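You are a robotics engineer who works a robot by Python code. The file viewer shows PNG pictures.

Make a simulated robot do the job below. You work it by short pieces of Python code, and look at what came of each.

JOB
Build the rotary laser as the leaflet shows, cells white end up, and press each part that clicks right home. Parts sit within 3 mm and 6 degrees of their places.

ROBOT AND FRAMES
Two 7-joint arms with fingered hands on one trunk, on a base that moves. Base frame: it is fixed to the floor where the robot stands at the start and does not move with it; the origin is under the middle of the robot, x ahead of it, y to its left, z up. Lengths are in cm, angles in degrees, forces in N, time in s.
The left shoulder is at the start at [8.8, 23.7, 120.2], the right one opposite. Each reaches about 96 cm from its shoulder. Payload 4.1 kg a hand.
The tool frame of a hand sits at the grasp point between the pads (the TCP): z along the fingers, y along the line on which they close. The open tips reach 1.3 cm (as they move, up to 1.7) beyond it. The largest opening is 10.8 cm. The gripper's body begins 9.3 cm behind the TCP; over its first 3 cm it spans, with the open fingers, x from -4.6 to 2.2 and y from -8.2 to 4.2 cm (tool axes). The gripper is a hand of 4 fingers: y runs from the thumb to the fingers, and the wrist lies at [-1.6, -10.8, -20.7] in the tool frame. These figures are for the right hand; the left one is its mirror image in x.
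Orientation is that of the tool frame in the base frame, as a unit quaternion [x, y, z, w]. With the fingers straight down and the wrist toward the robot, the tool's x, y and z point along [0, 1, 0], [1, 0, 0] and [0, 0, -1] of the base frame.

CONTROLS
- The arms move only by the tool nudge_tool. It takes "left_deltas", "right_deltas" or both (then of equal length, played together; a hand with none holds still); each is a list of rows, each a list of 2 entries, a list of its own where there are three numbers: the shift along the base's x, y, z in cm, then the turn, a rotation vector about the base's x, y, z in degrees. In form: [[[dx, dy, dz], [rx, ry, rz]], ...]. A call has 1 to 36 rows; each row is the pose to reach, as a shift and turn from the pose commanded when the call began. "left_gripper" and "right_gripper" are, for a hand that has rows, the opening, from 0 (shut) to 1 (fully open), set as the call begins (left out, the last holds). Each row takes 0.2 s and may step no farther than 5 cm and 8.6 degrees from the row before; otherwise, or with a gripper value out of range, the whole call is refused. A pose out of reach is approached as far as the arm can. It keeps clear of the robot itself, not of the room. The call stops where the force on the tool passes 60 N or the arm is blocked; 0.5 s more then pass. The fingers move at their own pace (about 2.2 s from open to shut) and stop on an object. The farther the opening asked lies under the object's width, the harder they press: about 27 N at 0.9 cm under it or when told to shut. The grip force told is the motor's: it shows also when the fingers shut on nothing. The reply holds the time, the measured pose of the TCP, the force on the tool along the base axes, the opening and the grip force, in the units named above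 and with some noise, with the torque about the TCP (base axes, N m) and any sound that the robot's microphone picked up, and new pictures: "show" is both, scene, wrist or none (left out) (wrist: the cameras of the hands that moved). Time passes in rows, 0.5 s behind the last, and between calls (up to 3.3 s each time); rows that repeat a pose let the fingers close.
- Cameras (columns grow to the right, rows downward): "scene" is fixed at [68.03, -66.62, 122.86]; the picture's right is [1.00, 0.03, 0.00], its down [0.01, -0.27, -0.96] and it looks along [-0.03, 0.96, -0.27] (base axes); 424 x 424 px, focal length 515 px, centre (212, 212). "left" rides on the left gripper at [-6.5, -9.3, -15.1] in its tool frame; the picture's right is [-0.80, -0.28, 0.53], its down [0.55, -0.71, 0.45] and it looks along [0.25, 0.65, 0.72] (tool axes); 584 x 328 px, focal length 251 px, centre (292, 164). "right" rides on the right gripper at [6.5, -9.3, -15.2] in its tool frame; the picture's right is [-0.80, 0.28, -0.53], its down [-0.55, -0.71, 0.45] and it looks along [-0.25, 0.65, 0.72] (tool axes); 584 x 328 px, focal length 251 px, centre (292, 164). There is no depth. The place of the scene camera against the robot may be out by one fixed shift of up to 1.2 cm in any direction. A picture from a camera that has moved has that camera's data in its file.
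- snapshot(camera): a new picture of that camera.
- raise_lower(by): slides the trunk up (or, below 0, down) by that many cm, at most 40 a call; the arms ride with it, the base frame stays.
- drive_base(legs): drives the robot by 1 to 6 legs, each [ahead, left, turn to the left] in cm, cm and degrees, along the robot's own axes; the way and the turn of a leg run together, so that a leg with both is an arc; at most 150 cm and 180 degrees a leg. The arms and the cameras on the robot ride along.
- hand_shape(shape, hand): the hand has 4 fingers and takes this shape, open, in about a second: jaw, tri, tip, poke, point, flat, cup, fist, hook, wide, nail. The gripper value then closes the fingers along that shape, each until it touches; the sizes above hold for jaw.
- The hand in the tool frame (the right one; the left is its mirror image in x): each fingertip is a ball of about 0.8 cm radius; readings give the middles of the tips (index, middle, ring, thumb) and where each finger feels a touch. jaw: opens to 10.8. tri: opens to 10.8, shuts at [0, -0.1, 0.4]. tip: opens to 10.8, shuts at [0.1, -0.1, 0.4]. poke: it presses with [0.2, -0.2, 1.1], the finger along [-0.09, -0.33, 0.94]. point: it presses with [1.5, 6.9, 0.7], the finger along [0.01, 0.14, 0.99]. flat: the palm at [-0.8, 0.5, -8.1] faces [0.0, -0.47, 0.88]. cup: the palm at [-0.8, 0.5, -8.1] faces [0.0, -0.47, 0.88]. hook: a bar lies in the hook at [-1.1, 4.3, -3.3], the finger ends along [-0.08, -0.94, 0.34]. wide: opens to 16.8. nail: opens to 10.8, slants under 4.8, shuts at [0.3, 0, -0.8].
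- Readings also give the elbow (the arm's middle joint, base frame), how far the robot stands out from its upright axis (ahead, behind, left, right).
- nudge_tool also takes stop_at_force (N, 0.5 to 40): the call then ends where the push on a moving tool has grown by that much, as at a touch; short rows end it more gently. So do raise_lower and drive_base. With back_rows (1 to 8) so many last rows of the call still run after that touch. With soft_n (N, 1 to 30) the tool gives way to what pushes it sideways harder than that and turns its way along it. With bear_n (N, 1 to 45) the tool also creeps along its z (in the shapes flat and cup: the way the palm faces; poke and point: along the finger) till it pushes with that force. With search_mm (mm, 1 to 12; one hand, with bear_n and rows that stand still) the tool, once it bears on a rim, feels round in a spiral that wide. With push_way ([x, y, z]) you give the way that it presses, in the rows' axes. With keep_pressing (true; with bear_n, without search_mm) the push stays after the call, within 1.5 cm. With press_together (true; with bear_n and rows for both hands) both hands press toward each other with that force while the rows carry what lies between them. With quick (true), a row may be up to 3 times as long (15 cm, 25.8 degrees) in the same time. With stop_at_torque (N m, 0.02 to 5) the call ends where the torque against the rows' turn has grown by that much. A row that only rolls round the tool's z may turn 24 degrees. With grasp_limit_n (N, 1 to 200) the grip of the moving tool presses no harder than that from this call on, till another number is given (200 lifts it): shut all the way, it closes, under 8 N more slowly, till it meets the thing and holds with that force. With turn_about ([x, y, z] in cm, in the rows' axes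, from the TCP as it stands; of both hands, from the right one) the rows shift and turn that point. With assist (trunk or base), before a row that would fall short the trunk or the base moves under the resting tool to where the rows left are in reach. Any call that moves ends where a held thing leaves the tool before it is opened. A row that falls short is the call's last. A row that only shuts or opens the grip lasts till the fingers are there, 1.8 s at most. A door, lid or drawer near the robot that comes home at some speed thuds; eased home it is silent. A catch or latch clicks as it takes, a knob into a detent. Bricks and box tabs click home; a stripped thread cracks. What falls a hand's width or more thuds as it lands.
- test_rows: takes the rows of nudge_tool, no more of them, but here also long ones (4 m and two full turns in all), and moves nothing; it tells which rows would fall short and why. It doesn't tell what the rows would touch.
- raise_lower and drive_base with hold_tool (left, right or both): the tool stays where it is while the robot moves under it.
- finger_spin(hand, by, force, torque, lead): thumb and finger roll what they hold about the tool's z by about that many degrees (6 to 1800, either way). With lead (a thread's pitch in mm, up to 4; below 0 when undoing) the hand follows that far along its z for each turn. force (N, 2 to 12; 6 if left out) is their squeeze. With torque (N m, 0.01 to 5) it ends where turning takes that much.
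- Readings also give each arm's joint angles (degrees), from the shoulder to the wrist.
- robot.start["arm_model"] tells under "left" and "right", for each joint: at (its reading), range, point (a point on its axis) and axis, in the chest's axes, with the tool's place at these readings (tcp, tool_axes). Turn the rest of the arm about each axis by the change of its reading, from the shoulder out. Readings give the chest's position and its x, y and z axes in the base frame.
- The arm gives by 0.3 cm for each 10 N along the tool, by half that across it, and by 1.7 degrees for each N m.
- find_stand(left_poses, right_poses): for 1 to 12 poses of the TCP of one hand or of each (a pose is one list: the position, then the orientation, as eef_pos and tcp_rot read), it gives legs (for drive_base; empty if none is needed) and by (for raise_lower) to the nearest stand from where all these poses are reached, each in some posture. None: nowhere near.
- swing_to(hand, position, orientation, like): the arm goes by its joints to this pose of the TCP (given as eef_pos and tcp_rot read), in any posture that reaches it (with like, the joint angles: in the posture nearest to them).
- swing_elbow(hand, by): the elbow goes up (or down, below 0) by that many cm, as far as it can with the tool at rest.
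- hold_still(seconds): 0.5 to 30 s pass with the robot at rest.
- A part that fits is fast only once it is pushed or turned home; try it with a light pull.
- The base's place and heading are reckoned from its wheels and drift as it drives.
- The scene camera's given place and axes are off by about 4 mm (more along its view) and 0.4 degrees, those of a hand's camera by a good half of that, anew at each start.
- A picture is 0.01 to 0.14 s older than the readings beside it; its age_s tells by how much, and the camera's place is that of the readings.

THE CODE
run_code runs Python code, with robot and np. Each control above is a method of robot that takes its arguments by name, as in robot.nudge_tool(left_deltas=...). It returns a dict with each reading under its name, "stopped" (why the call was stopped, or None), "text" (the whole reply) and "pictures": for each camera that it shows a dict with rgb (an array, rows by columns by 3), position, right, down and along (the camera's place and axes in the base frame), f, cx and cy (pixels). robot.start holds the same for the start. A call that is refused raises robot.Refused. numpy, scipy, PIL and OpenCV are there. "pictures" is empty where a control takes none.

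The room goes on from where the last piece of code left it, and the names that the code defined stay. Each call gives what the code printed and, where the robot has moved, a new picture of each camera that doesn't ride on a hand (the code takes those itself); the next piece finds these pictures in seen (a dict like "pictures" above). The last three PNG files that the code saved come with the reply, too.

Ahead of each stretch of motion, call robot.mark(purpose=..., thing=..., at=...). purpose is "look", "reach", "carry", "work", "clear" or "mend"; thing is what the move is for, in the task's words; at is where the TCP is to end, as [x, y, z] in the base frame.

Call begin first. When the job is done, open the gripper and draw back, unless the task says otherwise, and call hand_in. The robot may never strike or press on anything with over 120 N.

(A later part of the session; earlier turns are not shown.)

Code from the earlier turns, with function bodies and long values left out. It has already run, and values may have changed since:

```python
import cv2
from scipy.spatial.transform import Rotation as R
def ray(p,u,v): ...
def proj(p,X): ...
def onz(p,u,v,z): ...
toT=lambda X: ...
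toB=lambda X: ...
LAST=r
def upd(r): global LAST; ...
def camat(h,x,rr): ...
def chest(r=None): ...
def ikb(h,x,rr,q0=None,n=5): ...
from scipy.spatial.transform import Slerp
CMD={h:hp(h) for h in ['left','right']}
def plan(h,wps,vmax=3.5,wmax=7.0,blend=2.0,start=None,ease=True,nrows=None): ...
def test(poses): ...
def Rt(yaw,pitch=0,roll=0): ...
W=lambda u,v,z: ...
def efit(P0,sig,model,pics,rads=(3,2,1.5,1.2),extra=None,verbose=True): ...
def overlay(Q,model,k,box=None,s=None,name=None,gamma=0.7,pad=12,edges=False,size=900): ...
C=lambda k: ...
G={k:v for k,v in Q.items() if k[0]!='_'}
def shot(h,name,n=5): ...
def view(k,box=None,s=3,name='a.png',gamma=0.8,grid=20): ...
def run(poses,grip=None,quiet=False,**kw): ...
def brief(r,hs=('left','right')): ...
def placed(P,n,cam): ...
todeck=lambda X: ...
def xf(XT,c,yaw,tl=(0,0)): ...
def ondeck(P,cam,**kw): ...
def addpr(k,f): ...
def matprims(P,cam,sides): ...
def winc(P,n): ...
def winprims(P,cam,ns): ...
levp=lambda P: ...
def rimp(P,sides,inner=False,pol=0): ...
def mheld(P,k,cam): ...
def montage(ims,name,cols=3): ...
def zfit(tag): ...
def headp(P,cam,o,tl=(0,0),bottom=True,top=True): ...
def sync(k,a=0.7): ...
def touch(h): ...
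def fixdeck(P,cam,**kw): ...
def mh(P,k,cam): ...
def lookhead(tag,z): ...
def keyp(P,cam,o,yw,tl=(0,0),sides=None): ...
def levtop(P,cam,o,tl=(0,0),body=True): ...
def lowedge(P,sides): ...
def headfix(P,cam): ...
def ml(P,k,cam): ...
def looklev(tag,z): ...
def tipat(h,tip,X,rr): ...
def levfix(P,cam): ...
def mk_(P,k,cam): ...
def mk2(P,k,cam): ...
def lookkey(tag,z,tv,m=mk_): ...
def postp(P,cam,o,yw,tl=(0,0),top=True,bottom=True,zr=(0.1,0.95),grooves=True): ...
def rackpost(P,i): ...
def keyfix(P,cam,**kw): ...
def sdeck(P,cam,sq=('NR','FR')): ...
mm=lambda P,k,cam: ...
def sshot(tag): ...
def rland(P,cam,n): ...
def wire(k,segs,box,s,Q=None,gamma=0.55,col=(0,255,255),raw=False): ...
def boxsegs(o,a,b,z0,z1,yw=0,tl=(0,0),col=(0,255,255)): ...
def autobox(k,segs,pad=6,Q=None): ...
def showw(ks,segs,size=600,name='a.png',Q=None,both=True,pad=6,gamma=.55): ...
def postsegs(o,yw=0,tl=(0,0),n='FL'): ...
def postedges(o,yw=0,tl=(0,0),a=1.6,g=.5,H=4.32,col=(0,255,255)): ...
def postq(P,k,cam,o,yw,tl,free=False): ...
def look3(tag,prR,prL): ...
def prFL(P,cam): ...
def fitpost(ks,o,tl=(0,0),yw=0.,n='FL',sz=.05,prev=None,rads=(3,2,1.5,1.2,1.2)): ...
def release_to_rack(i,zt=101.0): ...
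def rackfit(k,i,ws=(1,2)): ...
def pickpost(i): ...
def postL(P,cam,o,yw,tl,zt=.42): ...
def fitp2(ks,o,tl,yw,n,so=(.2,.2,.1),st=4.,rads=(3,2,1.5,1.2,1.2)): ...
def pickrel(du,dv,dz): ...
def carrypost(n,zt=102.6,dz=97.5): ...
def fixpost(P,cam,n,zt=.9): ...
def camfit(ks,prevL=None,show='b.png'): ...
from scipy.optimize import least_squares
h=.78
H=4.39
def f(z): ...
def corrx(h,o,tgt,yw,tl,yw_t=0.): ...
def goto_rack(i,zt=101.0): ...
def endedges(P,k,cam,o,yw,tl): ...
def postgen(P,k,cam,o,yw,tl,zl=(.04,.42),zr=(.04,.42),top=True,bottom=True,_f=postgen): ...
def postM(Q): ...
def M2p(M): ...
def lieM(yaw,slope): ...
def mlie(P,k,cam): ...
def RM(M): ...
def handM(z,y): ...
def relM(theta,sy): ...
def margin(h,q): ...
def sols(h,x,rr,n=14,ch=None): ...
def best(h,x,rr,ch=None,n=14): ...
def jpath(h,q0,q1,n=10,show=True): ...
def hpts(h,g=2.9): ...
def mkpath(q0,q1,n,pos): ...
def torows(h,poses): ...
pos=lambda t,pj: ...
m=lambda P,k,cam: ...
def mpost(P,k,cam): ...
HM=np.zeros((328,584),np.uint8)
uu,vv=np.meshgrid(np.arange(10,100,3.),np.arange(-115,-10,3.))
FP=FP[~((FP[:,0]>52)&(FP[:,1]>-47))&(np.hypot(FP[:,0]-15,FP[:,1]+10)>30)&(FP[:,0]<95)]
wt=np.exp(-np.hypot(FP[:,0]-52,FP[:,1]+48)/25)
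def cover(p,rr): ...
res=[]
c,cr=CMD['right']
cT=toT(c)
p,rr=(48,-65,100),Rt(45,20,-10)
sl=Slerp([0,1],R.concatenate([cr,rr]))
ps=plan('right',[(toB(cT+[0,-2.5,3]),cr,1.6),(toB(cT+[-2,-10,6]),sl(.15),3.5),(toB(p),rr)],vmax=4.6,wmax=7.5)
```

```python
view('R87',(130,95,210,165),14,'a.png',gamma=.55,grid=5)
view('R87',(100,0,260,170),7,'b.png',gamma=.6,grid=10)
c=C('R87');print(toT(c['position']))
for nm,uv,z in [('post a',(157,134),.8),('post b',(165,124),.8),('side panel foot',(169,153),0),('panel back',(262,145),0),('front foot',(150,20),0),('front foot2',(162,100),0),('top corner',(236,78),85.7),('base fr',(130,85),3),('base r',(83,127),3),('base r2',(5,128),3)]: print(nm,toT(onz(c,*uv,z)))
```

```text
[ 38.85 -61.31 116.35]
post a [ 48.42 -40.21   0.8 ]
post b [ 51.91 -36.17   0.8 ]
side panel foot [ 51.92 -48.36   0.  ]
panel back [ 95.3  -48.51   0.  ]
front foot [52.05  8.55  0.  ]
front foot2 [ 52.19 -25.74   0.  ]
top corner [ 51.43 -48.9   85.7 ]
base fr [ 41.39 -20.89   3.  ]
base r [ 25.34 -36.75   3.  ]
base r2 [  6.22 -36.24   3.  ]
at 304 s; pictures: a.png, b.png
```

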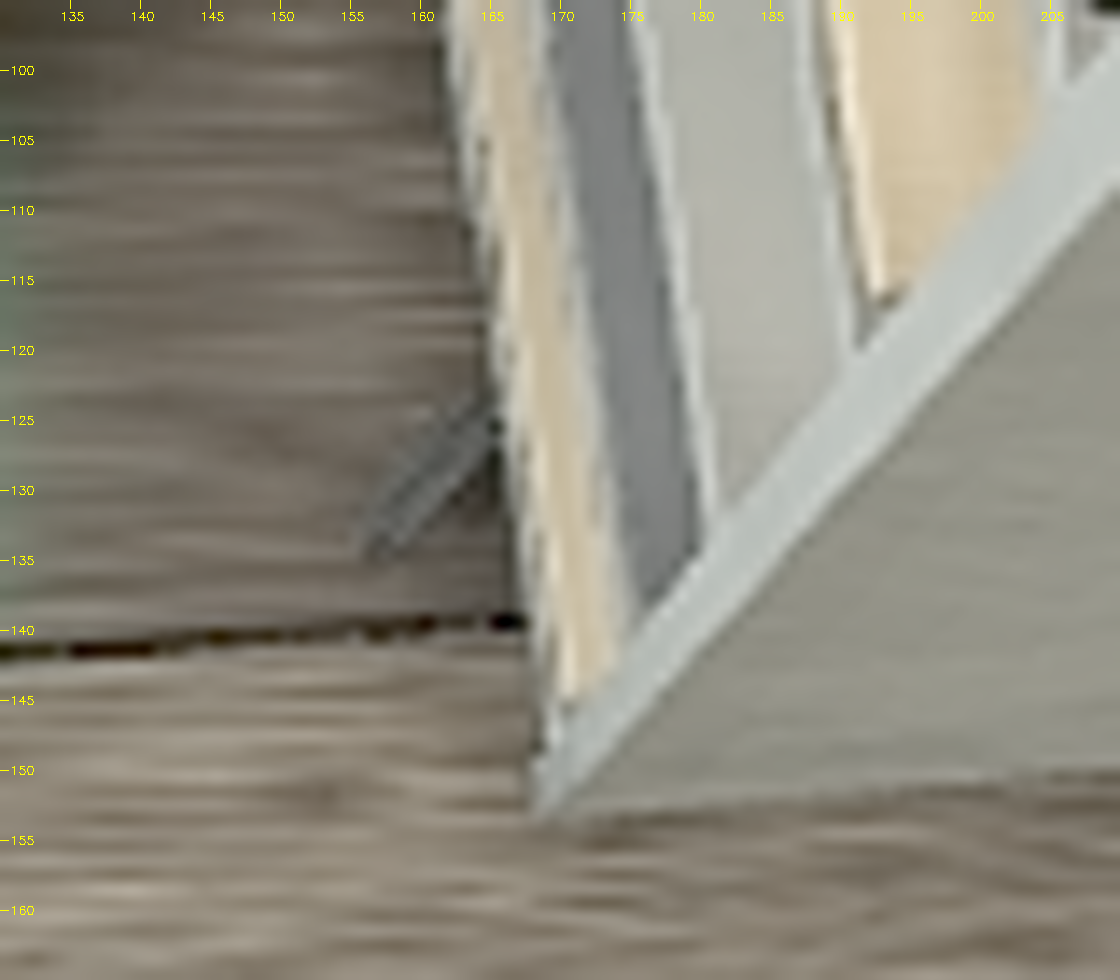

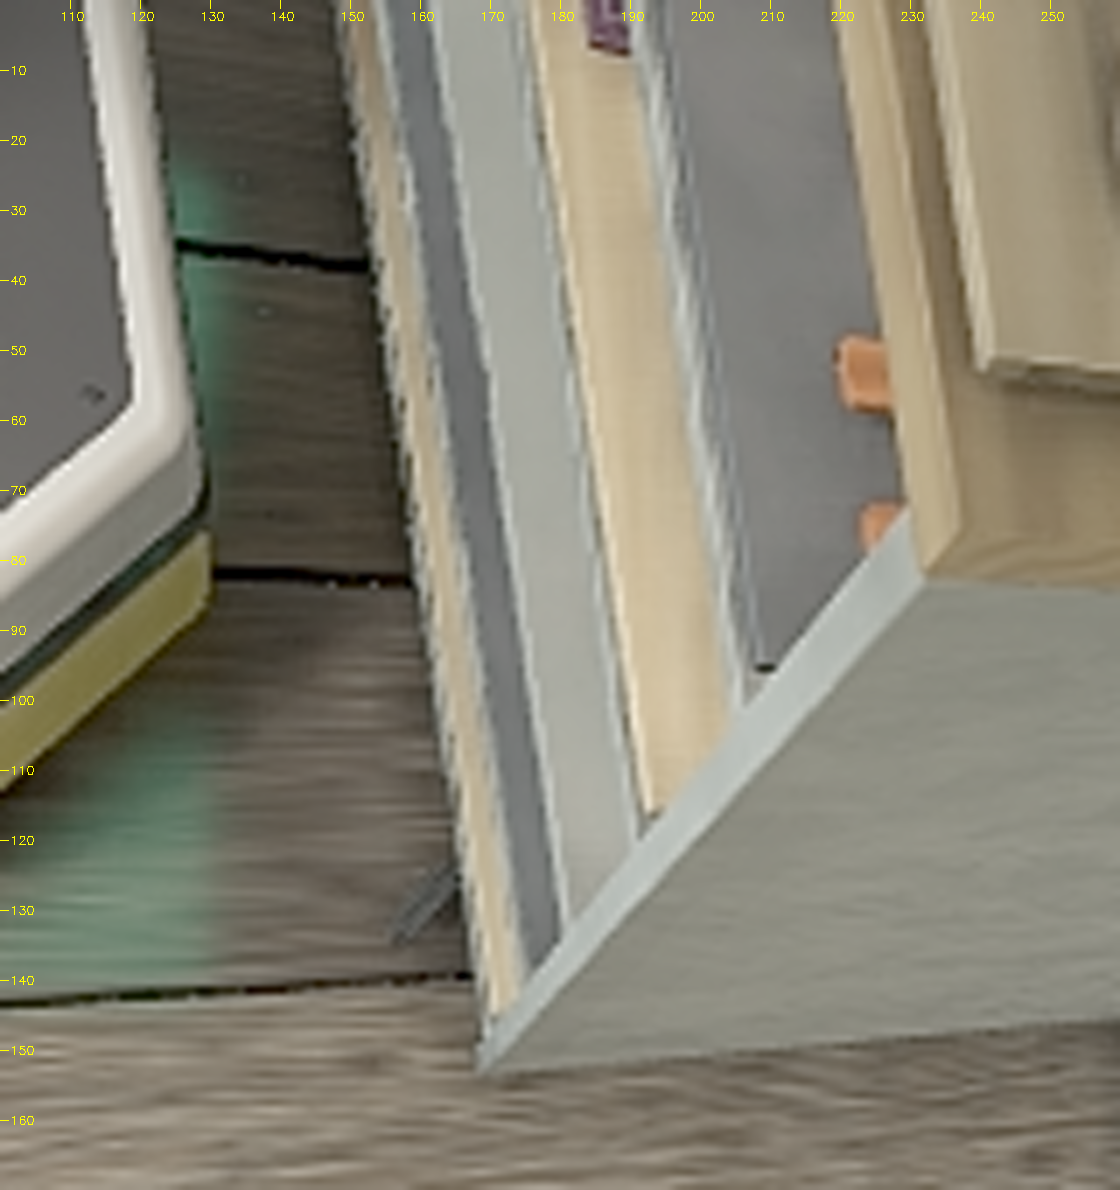

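```python
print('bin',toT(onz(C('S74'),58,354,0)),toT(onz(C('S74'),88,350,0)))
c0_,A0=chest()
MF=lieM(49,0);gpF=np.array([49.6,-38.9,.85])
for dz in(-60,-70,-80):
  for sy,th in[(1,45),(1,55),(-1,45)]:
    Mh=MF@relM(th,sy);p=gpF-Mh[:,2]*.5
    print(dz,sy,th,best('right',toB(p),RM(Mh),ch=(c0_+[0,0,dz],A0)))
cl,crl=CMD['left'];print(toT(cl))
for p,yaw in[((38,33,104),-55),((36,36,104),-40),((40,40,104),-55)]:
    print(ikb('left',toB(p),Rt(yaw)));test({'left':plan('left',[(toB(p),Rt(yaw))],vmax=4.5)})
```

```text
bin [ 48.71 123.32   0.  ] [ 61.51 121.5    0.  ]
-60 1 45 [([11, 41, -68, 43, -35, 60, -29], 41, [30.0, -57.0, 45.0]), ([34, 43, -128, 58, 31, 51, -59], 18, [41.0, -57.0, 50.0])]
-60 1 55 [([26, 47, -103, 57, -9, 45, -29], 44, [37.0, -59.0, 49.0]), ([4, 33, -33, 46, -80, 70, -7], 43, [27.0, -54.0, 42.0])]
-60 -1 45 [([-22, 24, -21, 84, 115, 8, -33], 44, [9.0, -48.0, 41.0]), ([-25, 8, -5, 83, 61, -6, 3], 30, [7.0, -38.0, 39.0])]
-70 1 45 [([17, 60, -83, 75, -23, 45, -26], 63, [31.0, -65.0, 44.0]), ([14, 59, -77, 74, -29, 47, -22], 67, [30.0, -65.0, 43.0])]
-70 1 55 [([-1, 49, -34, 96, 95, -64, -146], 26, [23.0, -62.0, 38.0]), ([10, 56, -62, 74, -54, 52, 3], 62, [28.0, -64.0, 42.0])]
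-70 -1 45 [([-33, 8, -9, 100, 14, -12, 49], 30, [2.0, -37.0, 31.0]), ([-33, -2, 3, 105, 37, -23, 17], 21, [3.0, -32.0, 31.0])]
-80 1 45 [([19, 73, -81, 94, -27, 41, -17], 49, [30.0, -69.0, 42.0]), ([13, 71, -71, 93, -35, 44, -10], 51, [28.0, -69.0, 40.0])]
-80 1 55 [([-6, 54, -23, 114, 95, -70, -133], 30, [20.0, -65.0, 31.0]), ([19, 73, -64, 114, 115, -42, -142], 29, [31.0, -70.0, 43.0])]
-80 -1 45 [([-38, 3, -4, 121, 17, -30, 42], 22, [-1.0, -34.0, 23.0]), ([-37, -4, 2, 123, 26, -36, 29], 19, [1.0, -30.0, 22.0])]
[ 70.  13. 102.]
(array([-64.  ,  68.21,  40.9 , 142.  , 102.41, -52.25, -47.37]), np.float64(1.2284359954329798), array([-18.29,  42.86, 133.55]))
11 rows: every row is in reach
left fingertips at the last pose, as now bent (base frame): [[22.7, 43.7, 103.7], [23.7, 45.3, 103.7], [21.9, 48.4, 110.1], [19.2, 47.0, 103.8]]
(array([-64.  ,  56.47,  43.92, 142.  ,  96.29, -55.81, -38.8 ]), np.float64(1.4596805080865898), array([-21.41,  36.94, 129.7 ]))
12 rows: every row is in reach
left fingertips at the last pose, as now bent (base frame): [[20.1, 46.1, 103.7], [20.7, 47.9, 103.7], [18.2, 50.4, 110.1], [15.9, 48.3, 103.8]]
(array([-38.25,  48.25,  45.52, 133.33,  98.36, -87.76, -48.3 ]), np.float64(0.0002850428588405805), array([-14.7 ,  39.5 , 116.48]))
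11 rows: every row is in reach
left fingertips at the last pose, as now bent (base frame): [[21.6, 50.9, 103.7], [22.7, 52.5, 103.7], [20.9, 55.6, 110.1], [18.2, 54.2, 103.8]]
at 304 s; pictures: scene
```

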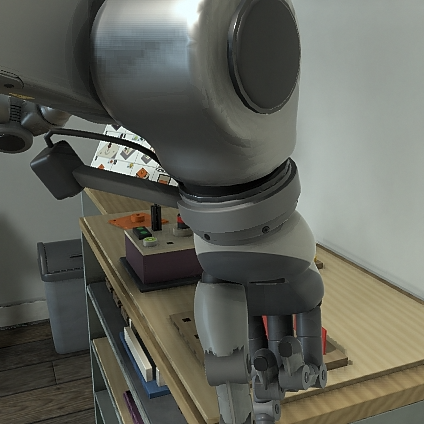

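```python
print(toT(onz(C('S75'),171,206,85.7)),toT(onz(C('S75'),84,183,85.7)),toT(onz(C('R77'),70,177,85.7)))
robot.mark(purpose="mend",thing="the fallen post (left hand clear of the table)",at=W(38,36,104).tolist())
ps=plan('left',[(W(38,36,104),Rt(-55))],vmax=4.5);test({'left':ps})
r=run({'left':ps});print([l for l in r['text'].split('\n') if 'stands' in l or 'trunk' in l])
```

```text
[76.4  40.54 85.7 ] [59.13 78.85 85.7 ] [76.05 39.86 85.7 ]
11 rows: every row is in reach
left fingertips at the last pose, as now bent (base frame): [[21.4, 46.5, 103.7], [22.5, 48.0, 103.7], [20.7, 51.1, 110.1], [18.0, 49.7, 103.8]]
t=307.5 left T[ 37.89  35.96 104.2 ] cmd[ 38.  36. 104.] yaw -55.0 z[ 0. -0. -1.] F[-0.45 -0.02 -0.1 ] tq[ 0.02 -0.01 -0.01] gap 3.02 gf 0.1 q[-53, 55, 44, 142, 100, -71, -47] el[ -2.  43. 124.]
['trunk travel left (down, up): [-85.3, 8.7]', 'stands out: [40.6, 28.9, 61.0, 68.5]']
at 308 s; pictures: scene
```

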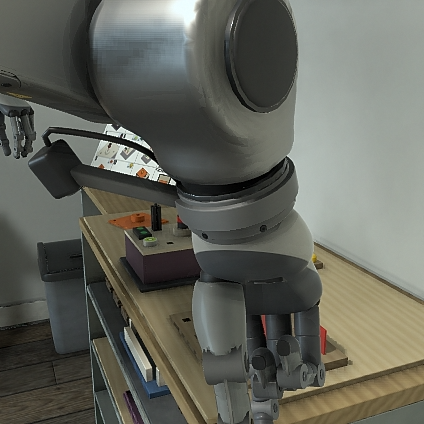

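```python
def trunk(by):
    z0=LAST['chest position'][2];r=robot.raise_lower(by=by);upd(r);dz=r['chest position'][2]-z0
    for h in CMD: CMD[h]=(CMD[h][0]+[0,0,by if not r['stopped'] else dz],CMD[h][1])
    brief(r);print('dz',dz);return r
robot.mark(purpose="mend",thing="the fallen post",at=W(48,-65,34).tolist())
r=trunk(-40)
if not r['stopped']: r=trunk(-26)
shot('right','R88',8);shot('left','L88');view('R88',(0,0,584,328),3,'a.png',gamma=.6);view('L88',(0,0,584,328),3,'b.png',gamma=.6)
```

```text
t=313.1 left T[37.85 36.09 64.24] cmd[38. 36. 64.] yaw -55.0 z[ 0. -0. -1.] F[-0.61 -0.39  0.4 ] tq[-0.01  0.01  0.01] gap 3.02 gf 0.1 q[-52, 54, 44, 141, 100, -71, -47] el[-1. 43. 84.]
t=313.1 right T[ 47.76 -64.85  60.31] cmd[ 48. -65.  60.] yaw 44.8 z[-0.12 -0.36 -0.93] F[ 0.15 -0.4   0.4 ] tq[-0.01  0.01  0.01] gap 3.33 gf 0.0 q[-40, 80, 17, 131, 70, -58, -22] el[ 11. -71.  91.]
dz -39.71000000000001
t=316.9 left T[37.72 36.09 38.08] cmd[38. 36. 38.] yaw -55.2 z[ 0. -0. -1.] F[-0.28  0.35  0.1 ] tq[-0.02  0.01  0.01] gap 3.02 gf 0.1 q[-53, 55, 44, 141, 100, -71, -47] el[-1. 43. 58.]
t=316.9 right T[ 47.81 -64.67  34.3 ] cmd[ 48. -65.  34.] yaw 44.9 z[-0.12 -0.36 -0.93] F[ 0.18 -0.08  0.2 ] tq[-0.01  0.02 -0.01] gap 3.33 gf 0.1 q[-41, 80, 18, 132, 71, -58, -22] el[ 11. -71.  65.]
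dz -26.11999999999999
at 317 s; pictures: scene, a.png, b.png
```

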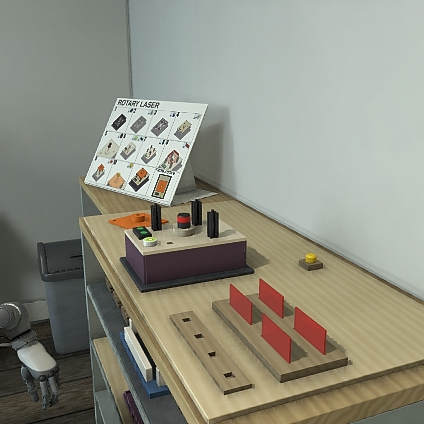

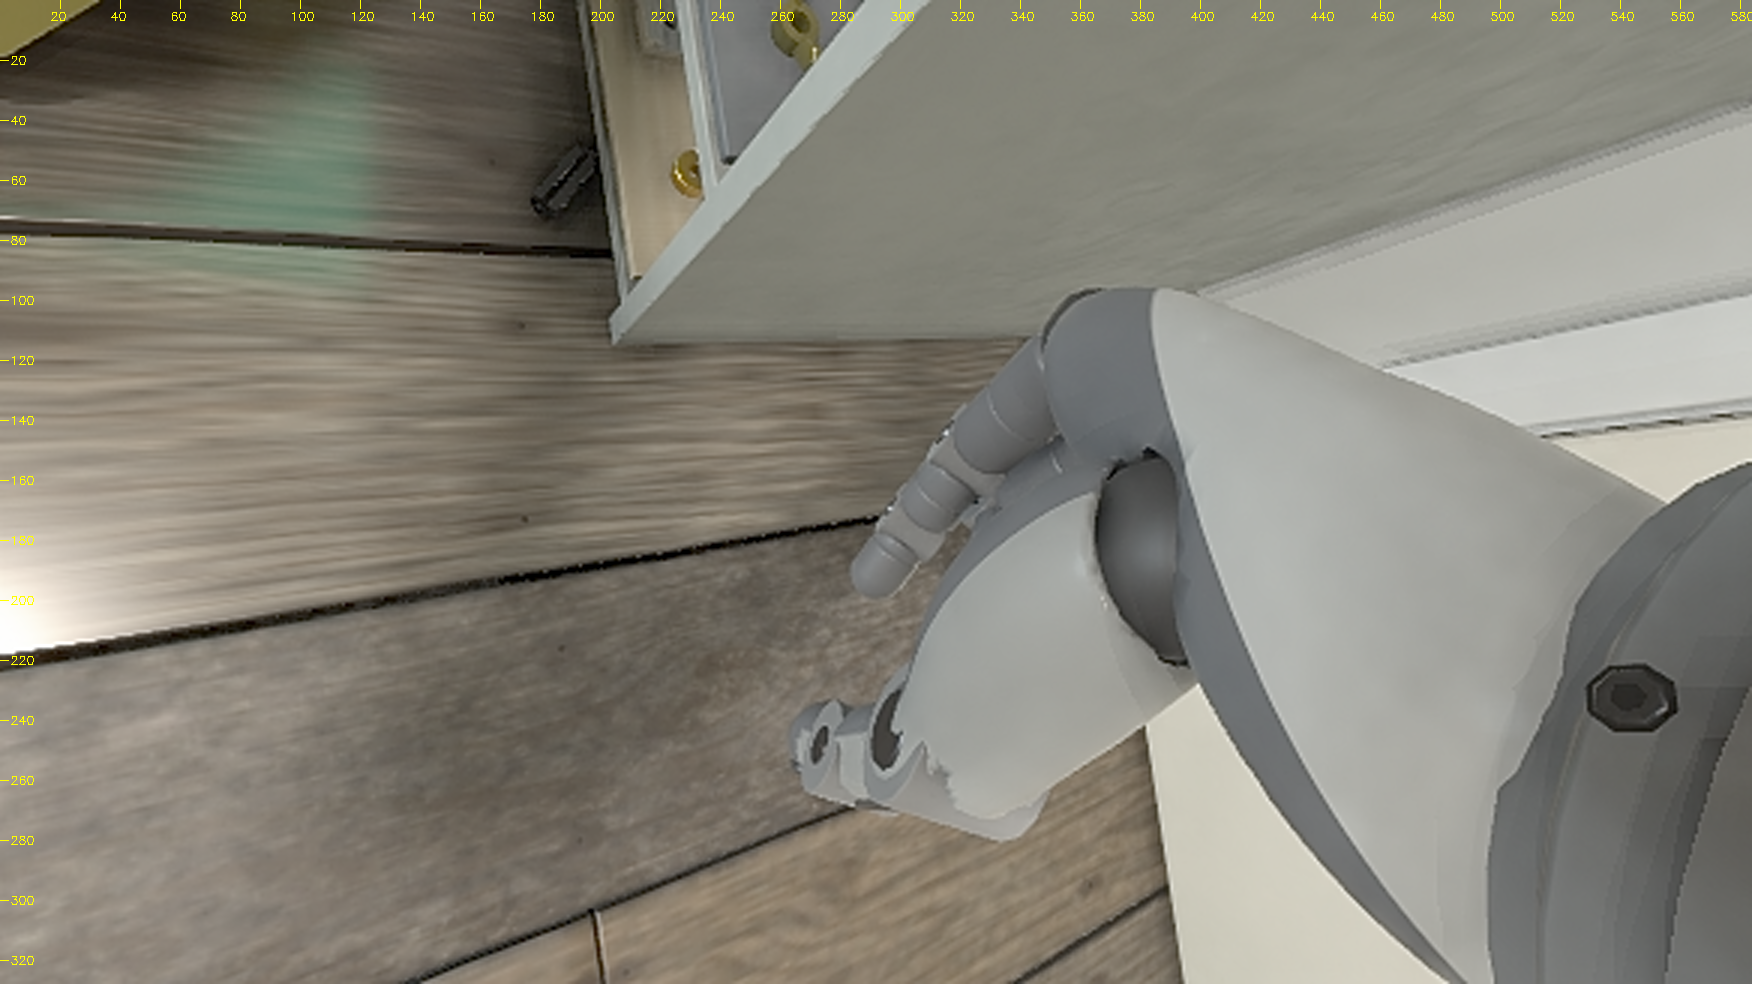

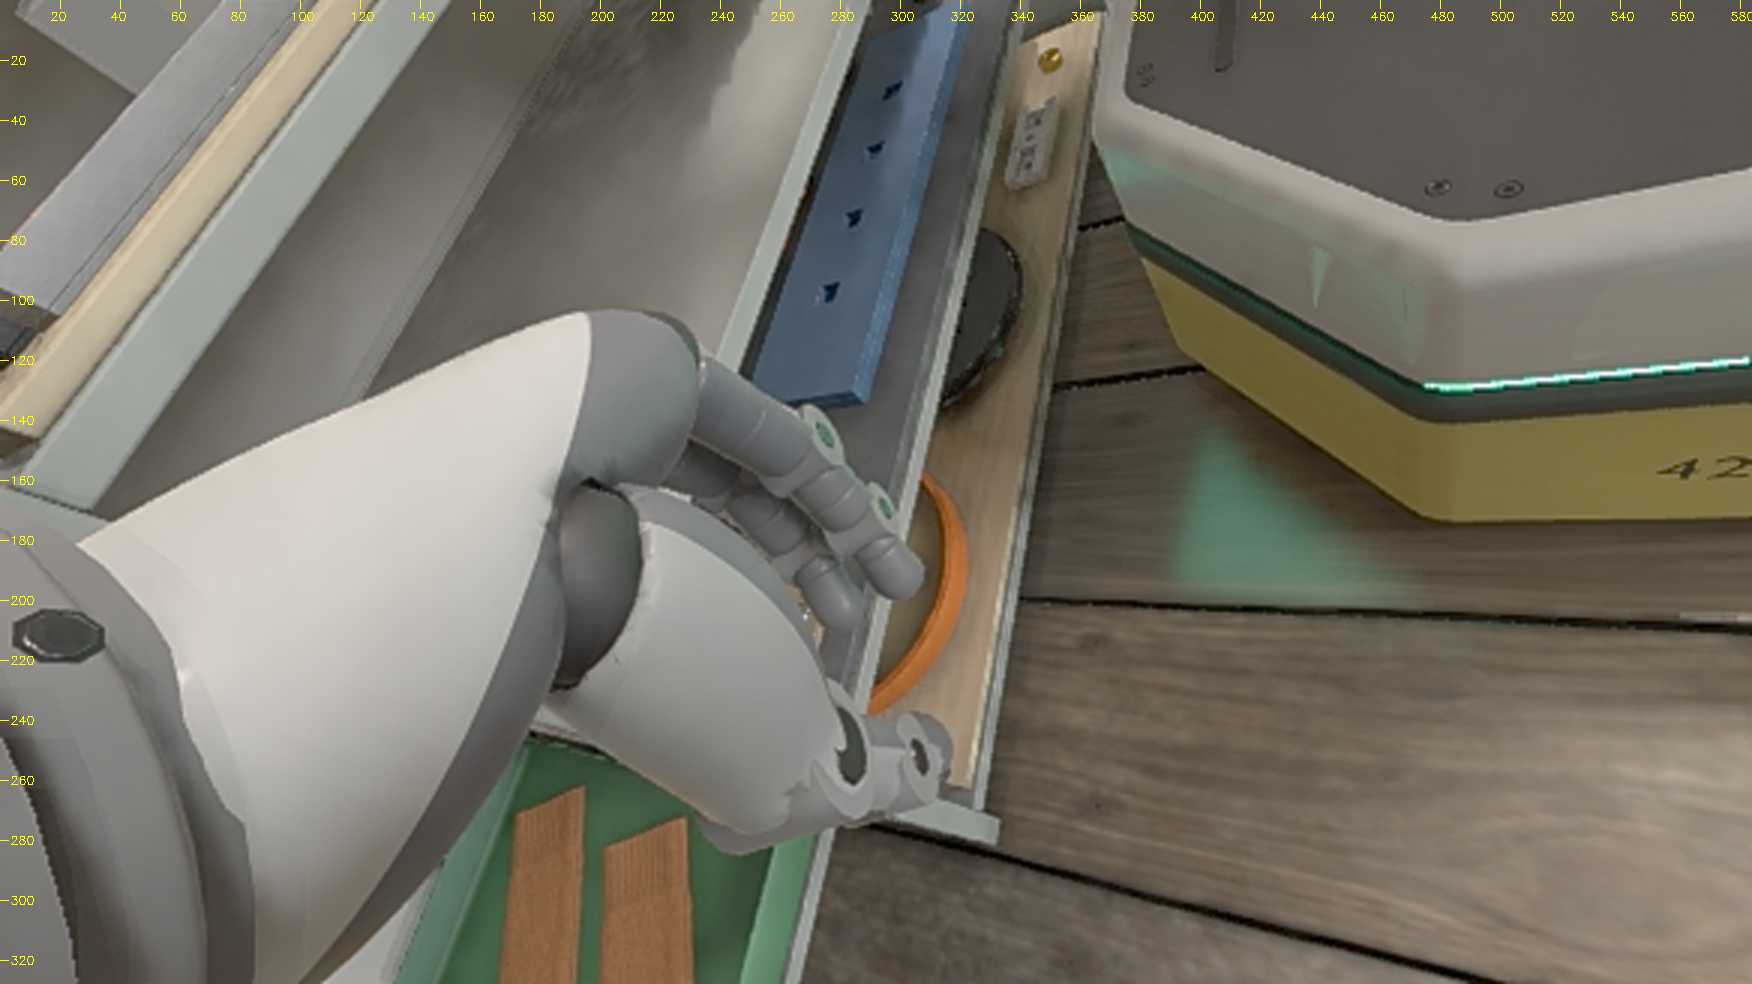

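```python
view('R88',(168,38,218,88),20,'a.png',gamma=.45,grid=5)
view('R88',(170,0,270,125),9,'b.png',gamma=.6,grid=10)
c=C('R88');print(toT(c['position']))
for nm,uv,z in [('post a',(179.5,70),.8),('post b',(196,50),.8),('panel foot',(204,114),0),('panel foot2',(203,106),0),('panel back',(340,112.5),0)]: print(nm,toT(onz(c,*uv,z)))
def onu(c,uv,u):
    o,d=ray(c,*uv);o,d=toT(o),toT(d);return o+d*(u-o[0])/d[0]
for uv in[(204,85),(207,85),(211,92),(233,62),(238,56)]:print(uv,onu(c,uv,52.0))
```

```text
[ 38.71 -61.35  50.3 ]
post a [ 48.11 -40.39   0.8 ]
post b [ 51.67 -36.14   0.8 ]
panel foot [ 51.62 -48.61   0.  ]
panel foot2 [ 51.66 -47.     0.  ]
panel back [ 88.07 -48.72   0.  ]
(204, 85) [ 52.   -43.36   1.63]
(207, 85) [ 52.   -44.08   3.64]
(211, 92) [ 52.   -46.02   5.5 ]
(233, 62) [ 52.   -45.88  17.76]
(238, 56) [ 52.   -45.95  19.76]
at 317 s; pictures: a.png, b.png
```

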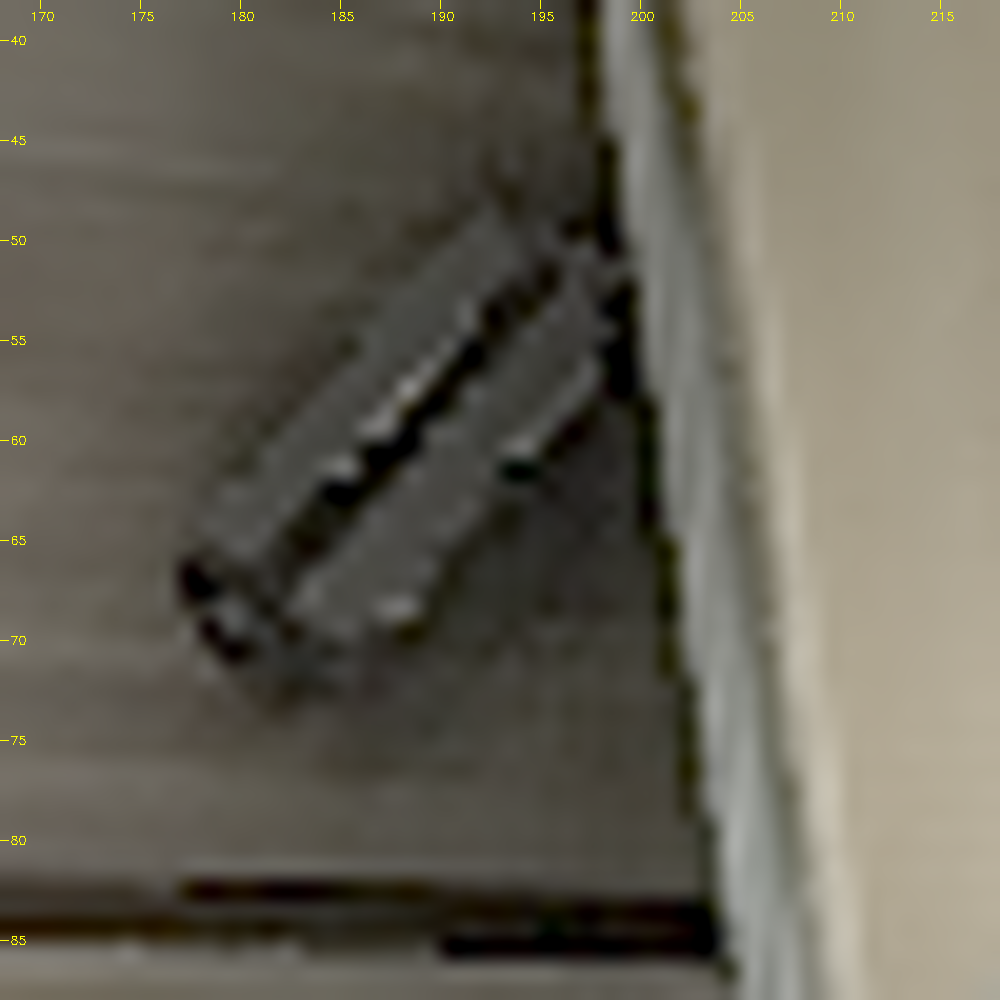

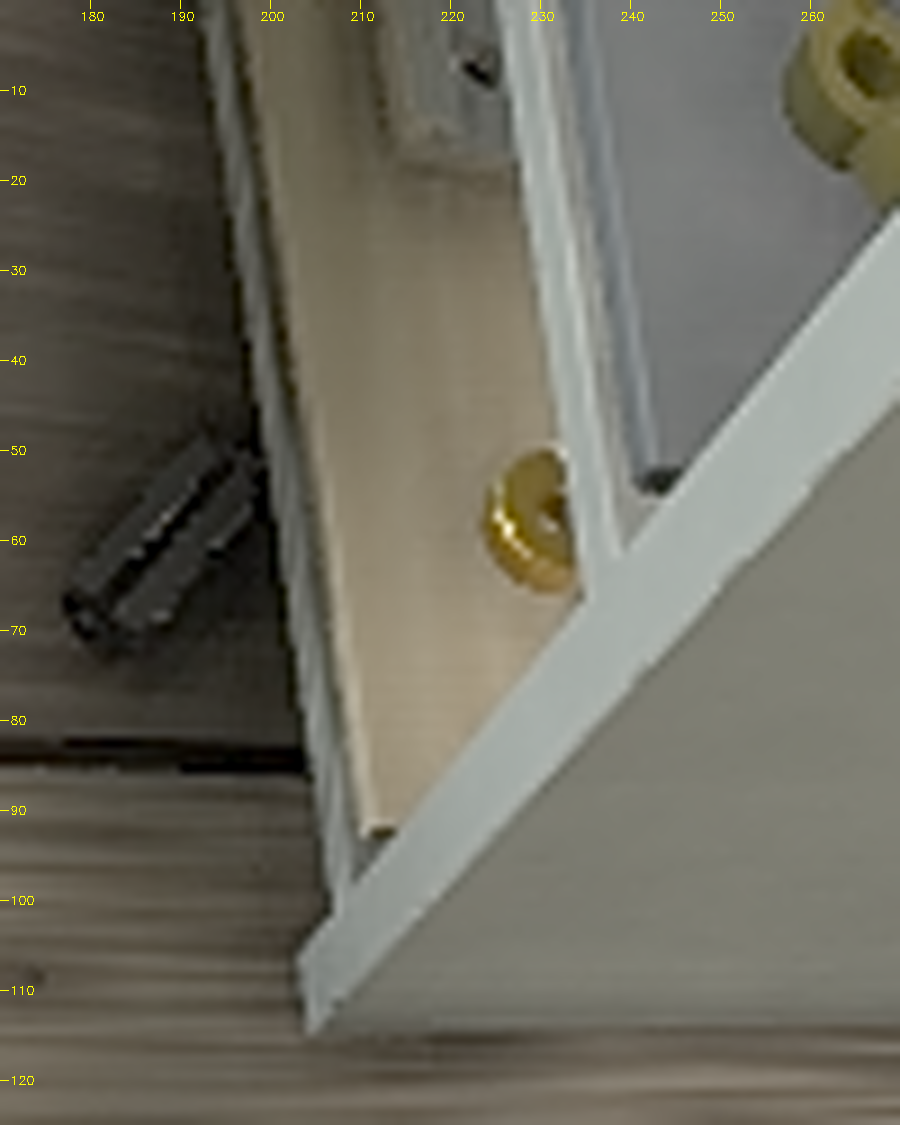

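```python
MF=lieM(50,0);TH=48;MhF=MF@relM(TH,1)
gpF=np.array([49.4,-38.85,.85]);preF=gpF-MhF[:,2]*8+[-2,0,1.5]
c,cr=CMD['right'];sl=Slerp([0,1],R.concatenate([cr,RM(MhF)]))
ps=plan('right',[(W(40,-57,21),sl(.6)),(toB(preF),sl(1),2.5)],vmax=3.5,wmax=7.5,blend=3);test({'right':ps})
def hpts2(g=2.9):
    P=list(hpts('right'));
    for a in np.arange(0,360,45): P.append([-1.6+5.5*np.cos(np.radians(a)),-10.8+5.5*np.sin(np.radians(a)),-20.7])
    return np.array(P)
def cabdist(X): return np.hypot(np.maximum(51.65-X[:,0],0),np.maximum(-48.65-X[:,1],0))
print([cabdist(toT(p+r.apply(hpts2()))).min().round(1) for p,r in ps],[toT(p+r.apply(hpts2()))[:,2].min().round(1) for p,r in ps[-3:]])
for th in(40,48,55,62):
  for dy in(0,-10,10):
    M_=lieM(50+dy,0)@relM(th,1);X=gpF-M_[:,2]*.5+hpts2()@M_.T;print(th,dy,cabdist(X).round(1)[[1,8,9,10,11,12,13]],cabdist(X)[14:].min().round(1),X[2:,2].min().round(1))
```

```text
20 rows: every row is in reach
right fingertips at the last pose, as now bent (base frame): [[55.2, -20.2, 8.2], [57.1, -23.8, 13.0], [57.6, -23.3, 14.8], [59.8, -21.5, 8.4]]
[np.float64(7.5), np.float64(7.1), np.float64(6.9), np.float64(7.4), np.float64(7.9), np.float64(7.4), np.float64(7.5), np.float64(7.9), np.float64(8.9), np.float64(9.9), np.float64(10.6), np.float64(10.9), np.float64(10.5), np.float64(9.0), np.float64(7.6), np.float64(6.5), np.float64(5.8), np.float64(5.3), np.float64(4.5), np.float64(4.2)] [np.float64(8.4), np.float64(7.7), np.float64(7.4)]
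40 0 [ 0.   1.3  0.   3.4  0.  11.5  9.7] 6.3 2.3
40 -10 [ 0.   2.4  0.9  5.   1.  12.9 10.9] 7.3 2.3
40 10 [ 0.   0.1  0.   2.4  0.  10.4  8.9] 5.4 2.3
48 0 [ 0.   1.1  0.   2.6  0.  10.8  9. ] 4.0 2.8
48 -10 [ 0.   2.2  0.5  4.2  0.  12.3 10.2] 4.7 2.8
48 10 [0.  0.  0.  1.7 0.  9.8 8.3] 2.7 2.8
55 0 [ 0.   0.9  0.   1.8  0.  10.   8.1] 2.0 3.3
55 -10 [ 0.   2.   0.1  3.4  0.  11.4  9.3] 2.6 3.3
55 10 [0.  0.  0.  1.  0.  8.9 7.5] 0.3 3.3
62 0 [0.  0.6 0.  0.8 0.  8.9 7.1] 0.0 3.7
62 -10 [ 0.1  1.7  0.   2.5  0.  10.3  8.2] 0.8 3.7
62 10 [0.  0.  0.  0.2 0.  7.9 6.6] 0.0 3.7
at 317 s; pictures: scene
```

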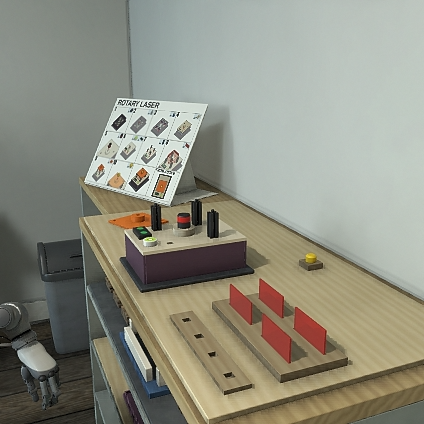

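```python
MF=lieM(42,0);TH=45;MhF=MF@relM(TH,1);preF=gpF-MhF[:,2]*7.5+[-1.5,0,1.0]
c,cr=CMD['right'];sl=Slerp([0,1],R.concatenate([cr,RM(MhF)]))
ps=plan('right',[(W(40,-57,21),sl(.6)),(toB(preF),sl(1),2.5)],vmax=3.5,wmax=7.5,blend=3);t=test({'right':ps})
print(min(cabdist(toT(p+r.apply(hpts2()))).min() for p,r in ps))
r=run({'right':ps},grip={'right':.25})
shot('right','R89',8);view('R89',(0,0,584,328),3,'a.png',gamma=.55)
```

```text
20 rows: every row is in reach
right fingertips at the last pose, as now bent (base frame): [[55.1, -19.4, 7.1], [56.4, -23.4, 11.7], [57.0, -23.1, 13.5], [59.5, -21.3, 7.3]]
5.053149477565611
t=322.1 right T[ 43.97 -41.96   7.24] cmd[ 43.96 -42.4    7.15] yaw 132.0 z[ 0.52  0.47 -0.71] F[-0.66 -0.25  1.1 ] tq[-0.01  0.   -0.01] gap 2.65 gf 0.1 q[-18, 47, -17, 101, 100, -66, -158] el[ 13. -61.  43.]
at 322 s; pictures: scene, a.png
```

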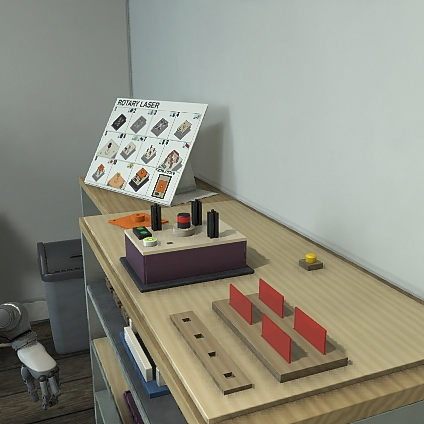

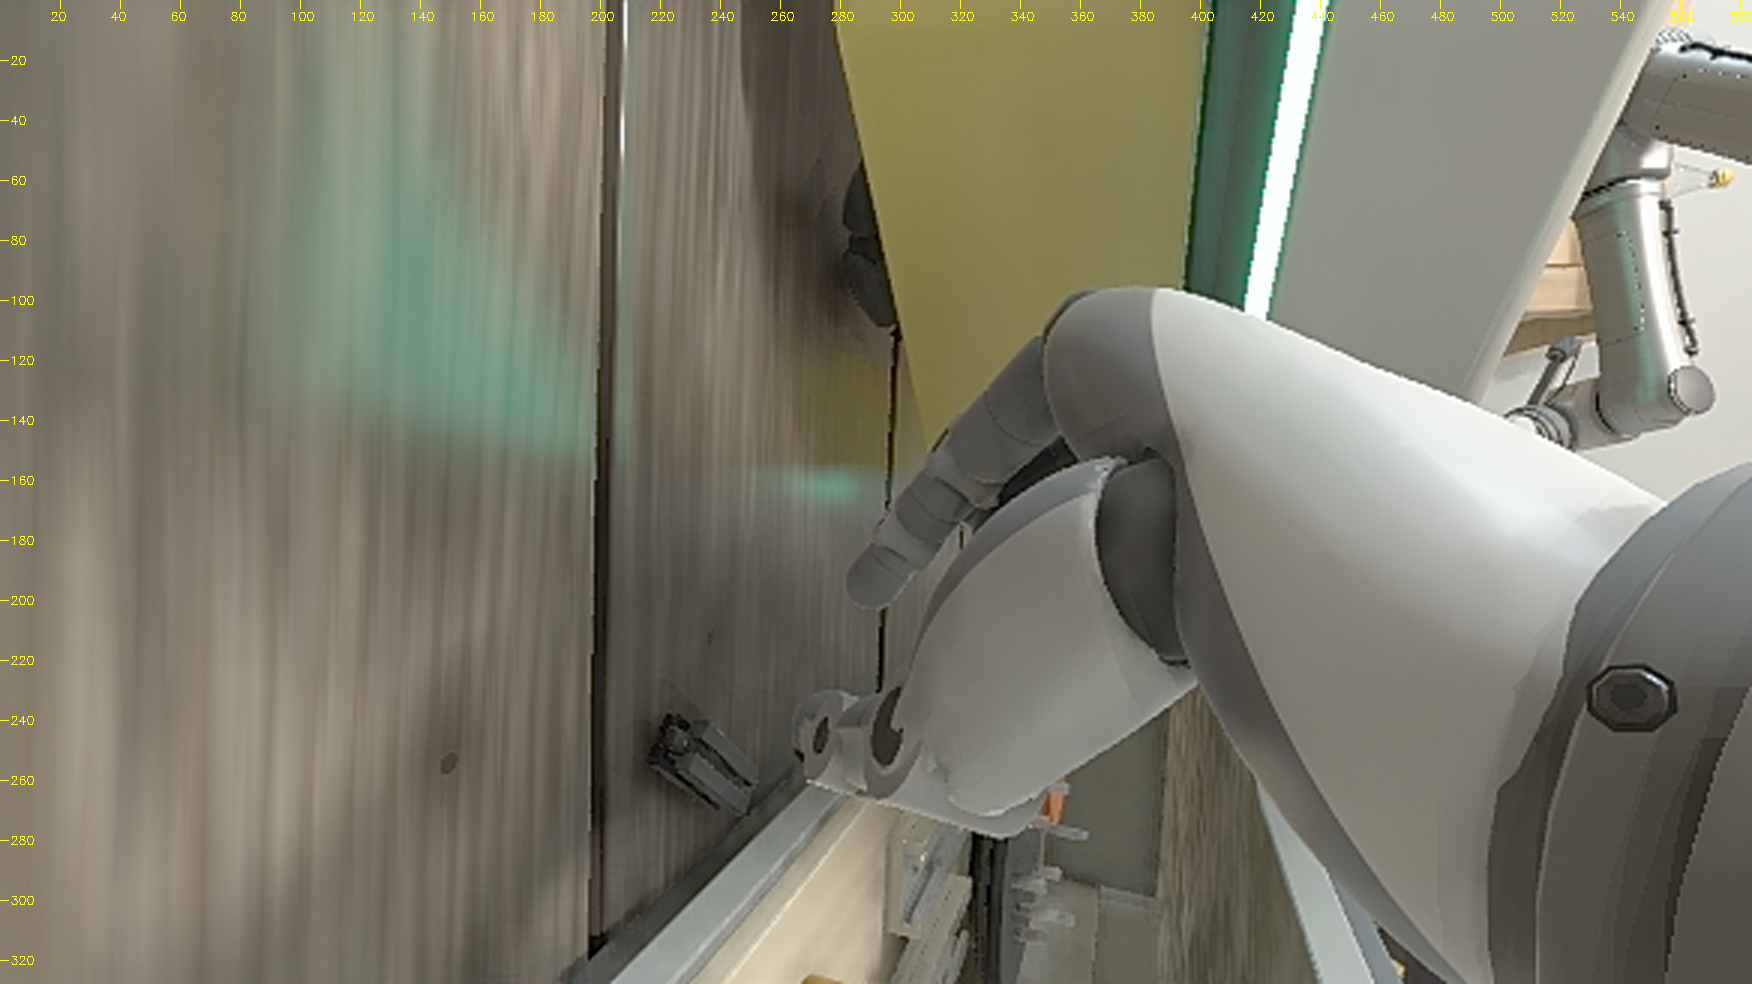

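```python
view('R89',(205,225,270,290),14,'a.png',gamma=.45,grid=5)
view('R89',(170,230,320,328),8,'b.png',gamma=.5,grid=10)
print(toT(C('R89')['position']))
```

```text
[ 39.04 -59.14  13.46]
at 322 s; pictures: a.png, b.png
```

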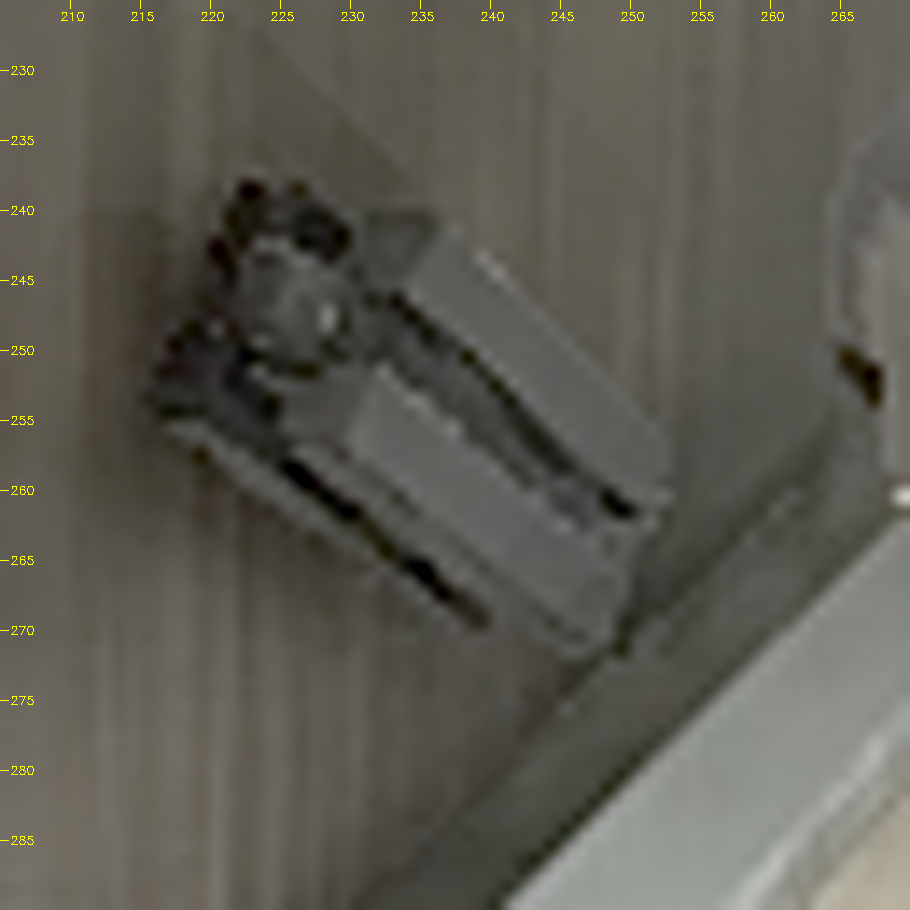

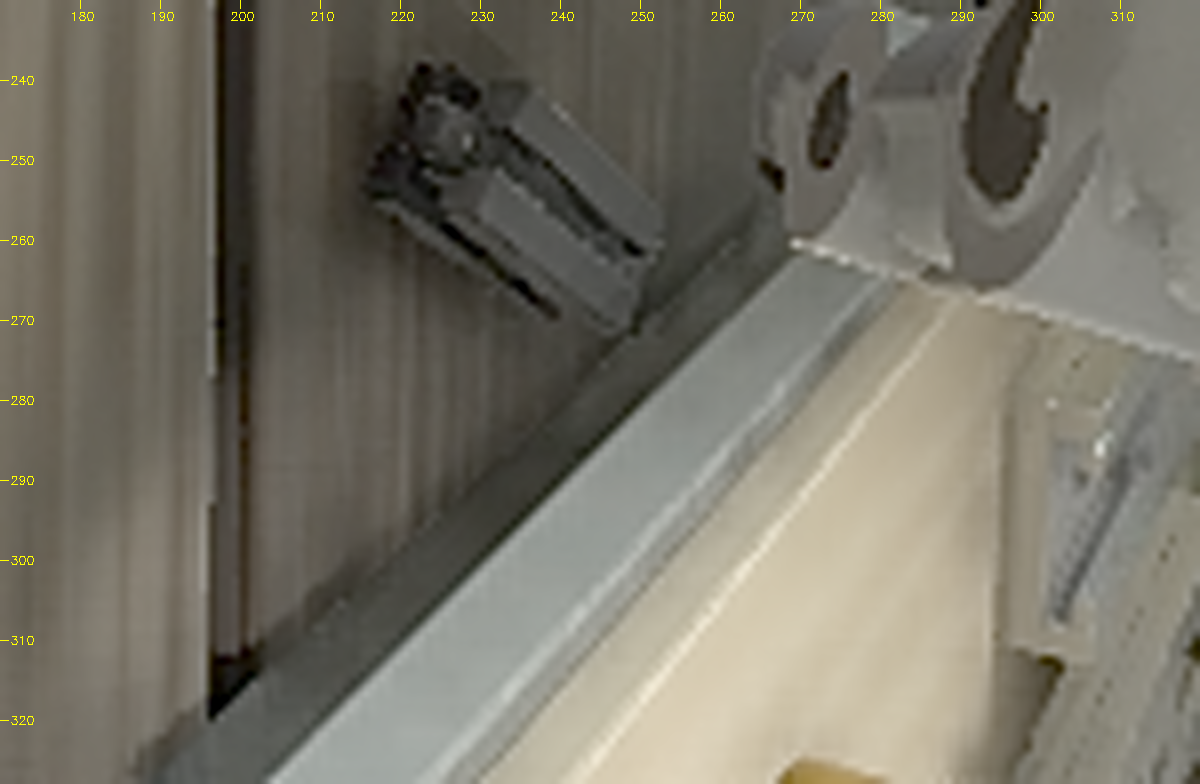

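```python
obs=[('R89',(h,h,H),(236.2,240.4)),('R89',(h,-h,H),(229.6,257.1)),('R89',(-h,-h,H),(215.4,253.6)),('R89',(-h,h,H),(222.1,237.9)),('R89',(h,h,0),(253,256.8)),('R89',(h,-h,0),(248.6,272.1)),('R88',(h,h,H),(177.8,64)),('R88',(h,-h,H),(185.3,69.8)),('R88',(h,h,0),(192.8,48.3))]
def f2(z): return np.r_[np.concatenate([proj(C(k),toB(z[:3]+lieM(z[3],0)@p))-uv for k,p,uv in obs])]
s=least_squares(f2,[51.3,-36.6,.8,50]);print(s.x,f2(s.x))
Q=efit({**G,'o':s.x[:3],'a':np.array([s.x[3],0])},{'o':[.2,.2,.1],'a':[2,.1]},mlie,['R89'],rads=(2,1.5,1.2))
overlay(Q,mlie,'R89',size=700,gamma=.45,name='a.png');OF=Q['o'];YF=Q['a'][0];zf=OF[2]-.8
for nm,uv in [('plinth',(203,311)),('plinth',(230,287)),('plinth',(263,257))]: print(nm,toT(onz(C('R89'),*uv,zf)))
for uv in[(204,328),(240,290),(268,263),(224,328),(260,286),(229,328)]:print(uv,onu(C('R89'),uv,51.9))
print(OF+lieM(YF,0)@[0,0,2.8])
```

```text
[ 51.41 -36.76   0.67  48.48] [ 0.55 -0.04  0.39  0.09 -0.2   0.3   0.27 -0.33 -0.06 -0.02 -0.97 -0.1   0.38 -0.05  0.39  0.15 -0.67  0.12]
edges 9 median |res| px 0.19
   o [ 51.42 -36.75   0.68] +- [0.12 0.15 0.09]
   a [48.46 -0.  ] +- [1.63 0.1 ]
plinth [ 53.55 -42.06  -0.12]
plinth [ 53.58 -37.98  -0.12]
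plinth [ 53.54 -30.47  -0.12]
(204, 328) [ 51.9  -45.43   2.67]
(240, 290) [ 51.9  -40.47   2.5 ]
(268, 263) [ 51.9  -34.8    2.56]
(224, 328) [ 51.9  -44.89   3.93]
(260, 286) [ 51.9  -39.18   3.82]
(229, 328) [ 51.9  -44.75   4.24]
[ 49.57 -38.84   0.68]
at 322 s; pictures: a.png
```

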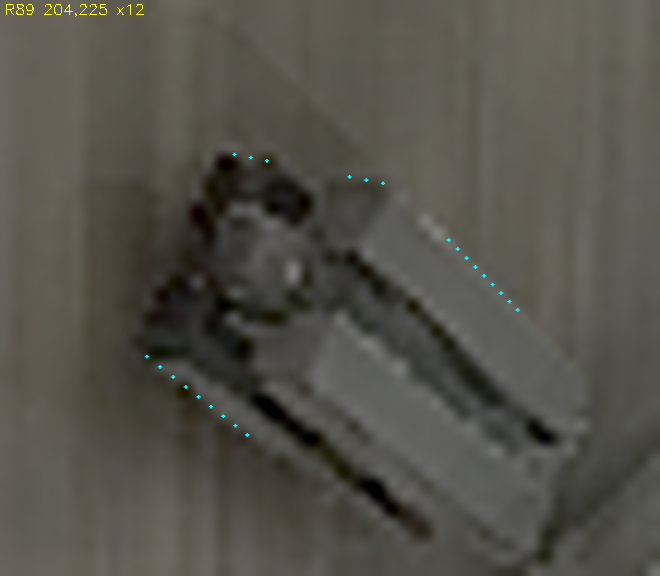

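```python
MhF=lieM(43,0)@relM(45,1);gpF=OF+lieM(YF,0)@[0,0,3.0];pG=gpF-MhF@[.03,0,.5];print(gpF,pG)
sync('R89',1.0)
ps=plan('right',[(toB(pG-MhF[:,2]*2.2),RM(MhF))],vmax=1.8,blend=1);test({'right':ps+[(toB(pG),RM(MhF))]})
r=run({'right':ps},grip={'right':.235},stop_at_force=3)
shot('right','R90',8);c=C('R90');view('R90',(200,170,340,300),8,'a.png',gamma=.5,grid=10)
Mp=lieM(YF,0)
for p in [(h,h,H),(h,-h,H),(-h,-h,H),(-h,h,H),(h,h,0),(h,-h,0)]:print(p,proj(c,toB(OF+Mp@p)).round(1))
yw,tl=M2p(Mp);showw(['R90'],boxsegs(OF,1.56,1.56,0,4.39,yw,tl),size=800,name='b.png',gamma=.45)
```

```text
[ 49.43 -38.99   0.68] [ 49.19 -39.22   1.05]
sync right [0.06 0.42 0.13] [-0.01  0.31  0.17]
6 rows: every row is in reach
right fingertips at the last pose, as now bent (base frame): [[59.0, -14.9, 0.8], [60.0, -18.9, 5.4], [60.6, -18.4, 7.2], [62.9, -16.6, 1.0]]
t=325.2 right T[ 47.72 -40.55   2.62] cmd[ 48.05 -40.28   2.61] yaw 133.0 z[ 0.52  0.48 -0.71] F[ 0.04  1.08 -0.4 ] tq[ 0.01  0.01 -0.03] gap 2.6 gf 0.1 q[-10, 41, -20, 89, 98, -67, -162] el[ 17. -58.  39.]
(0.78, 0.78, 4.39) [279.6 211.2]
(0.78, -0.78, 4.39) [273.5 229.5]
(-0.78, -0.78, 4.39) [255.  226.3]
(-0.78, 0.78, 4.39) [261.8 208.7]
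(0.78, 0.78, 0) [291.7 234.9]
(0.78, -0.78, 0) [287.  251.4]
at 325 s; pictures: scene, a.png, b.png
```

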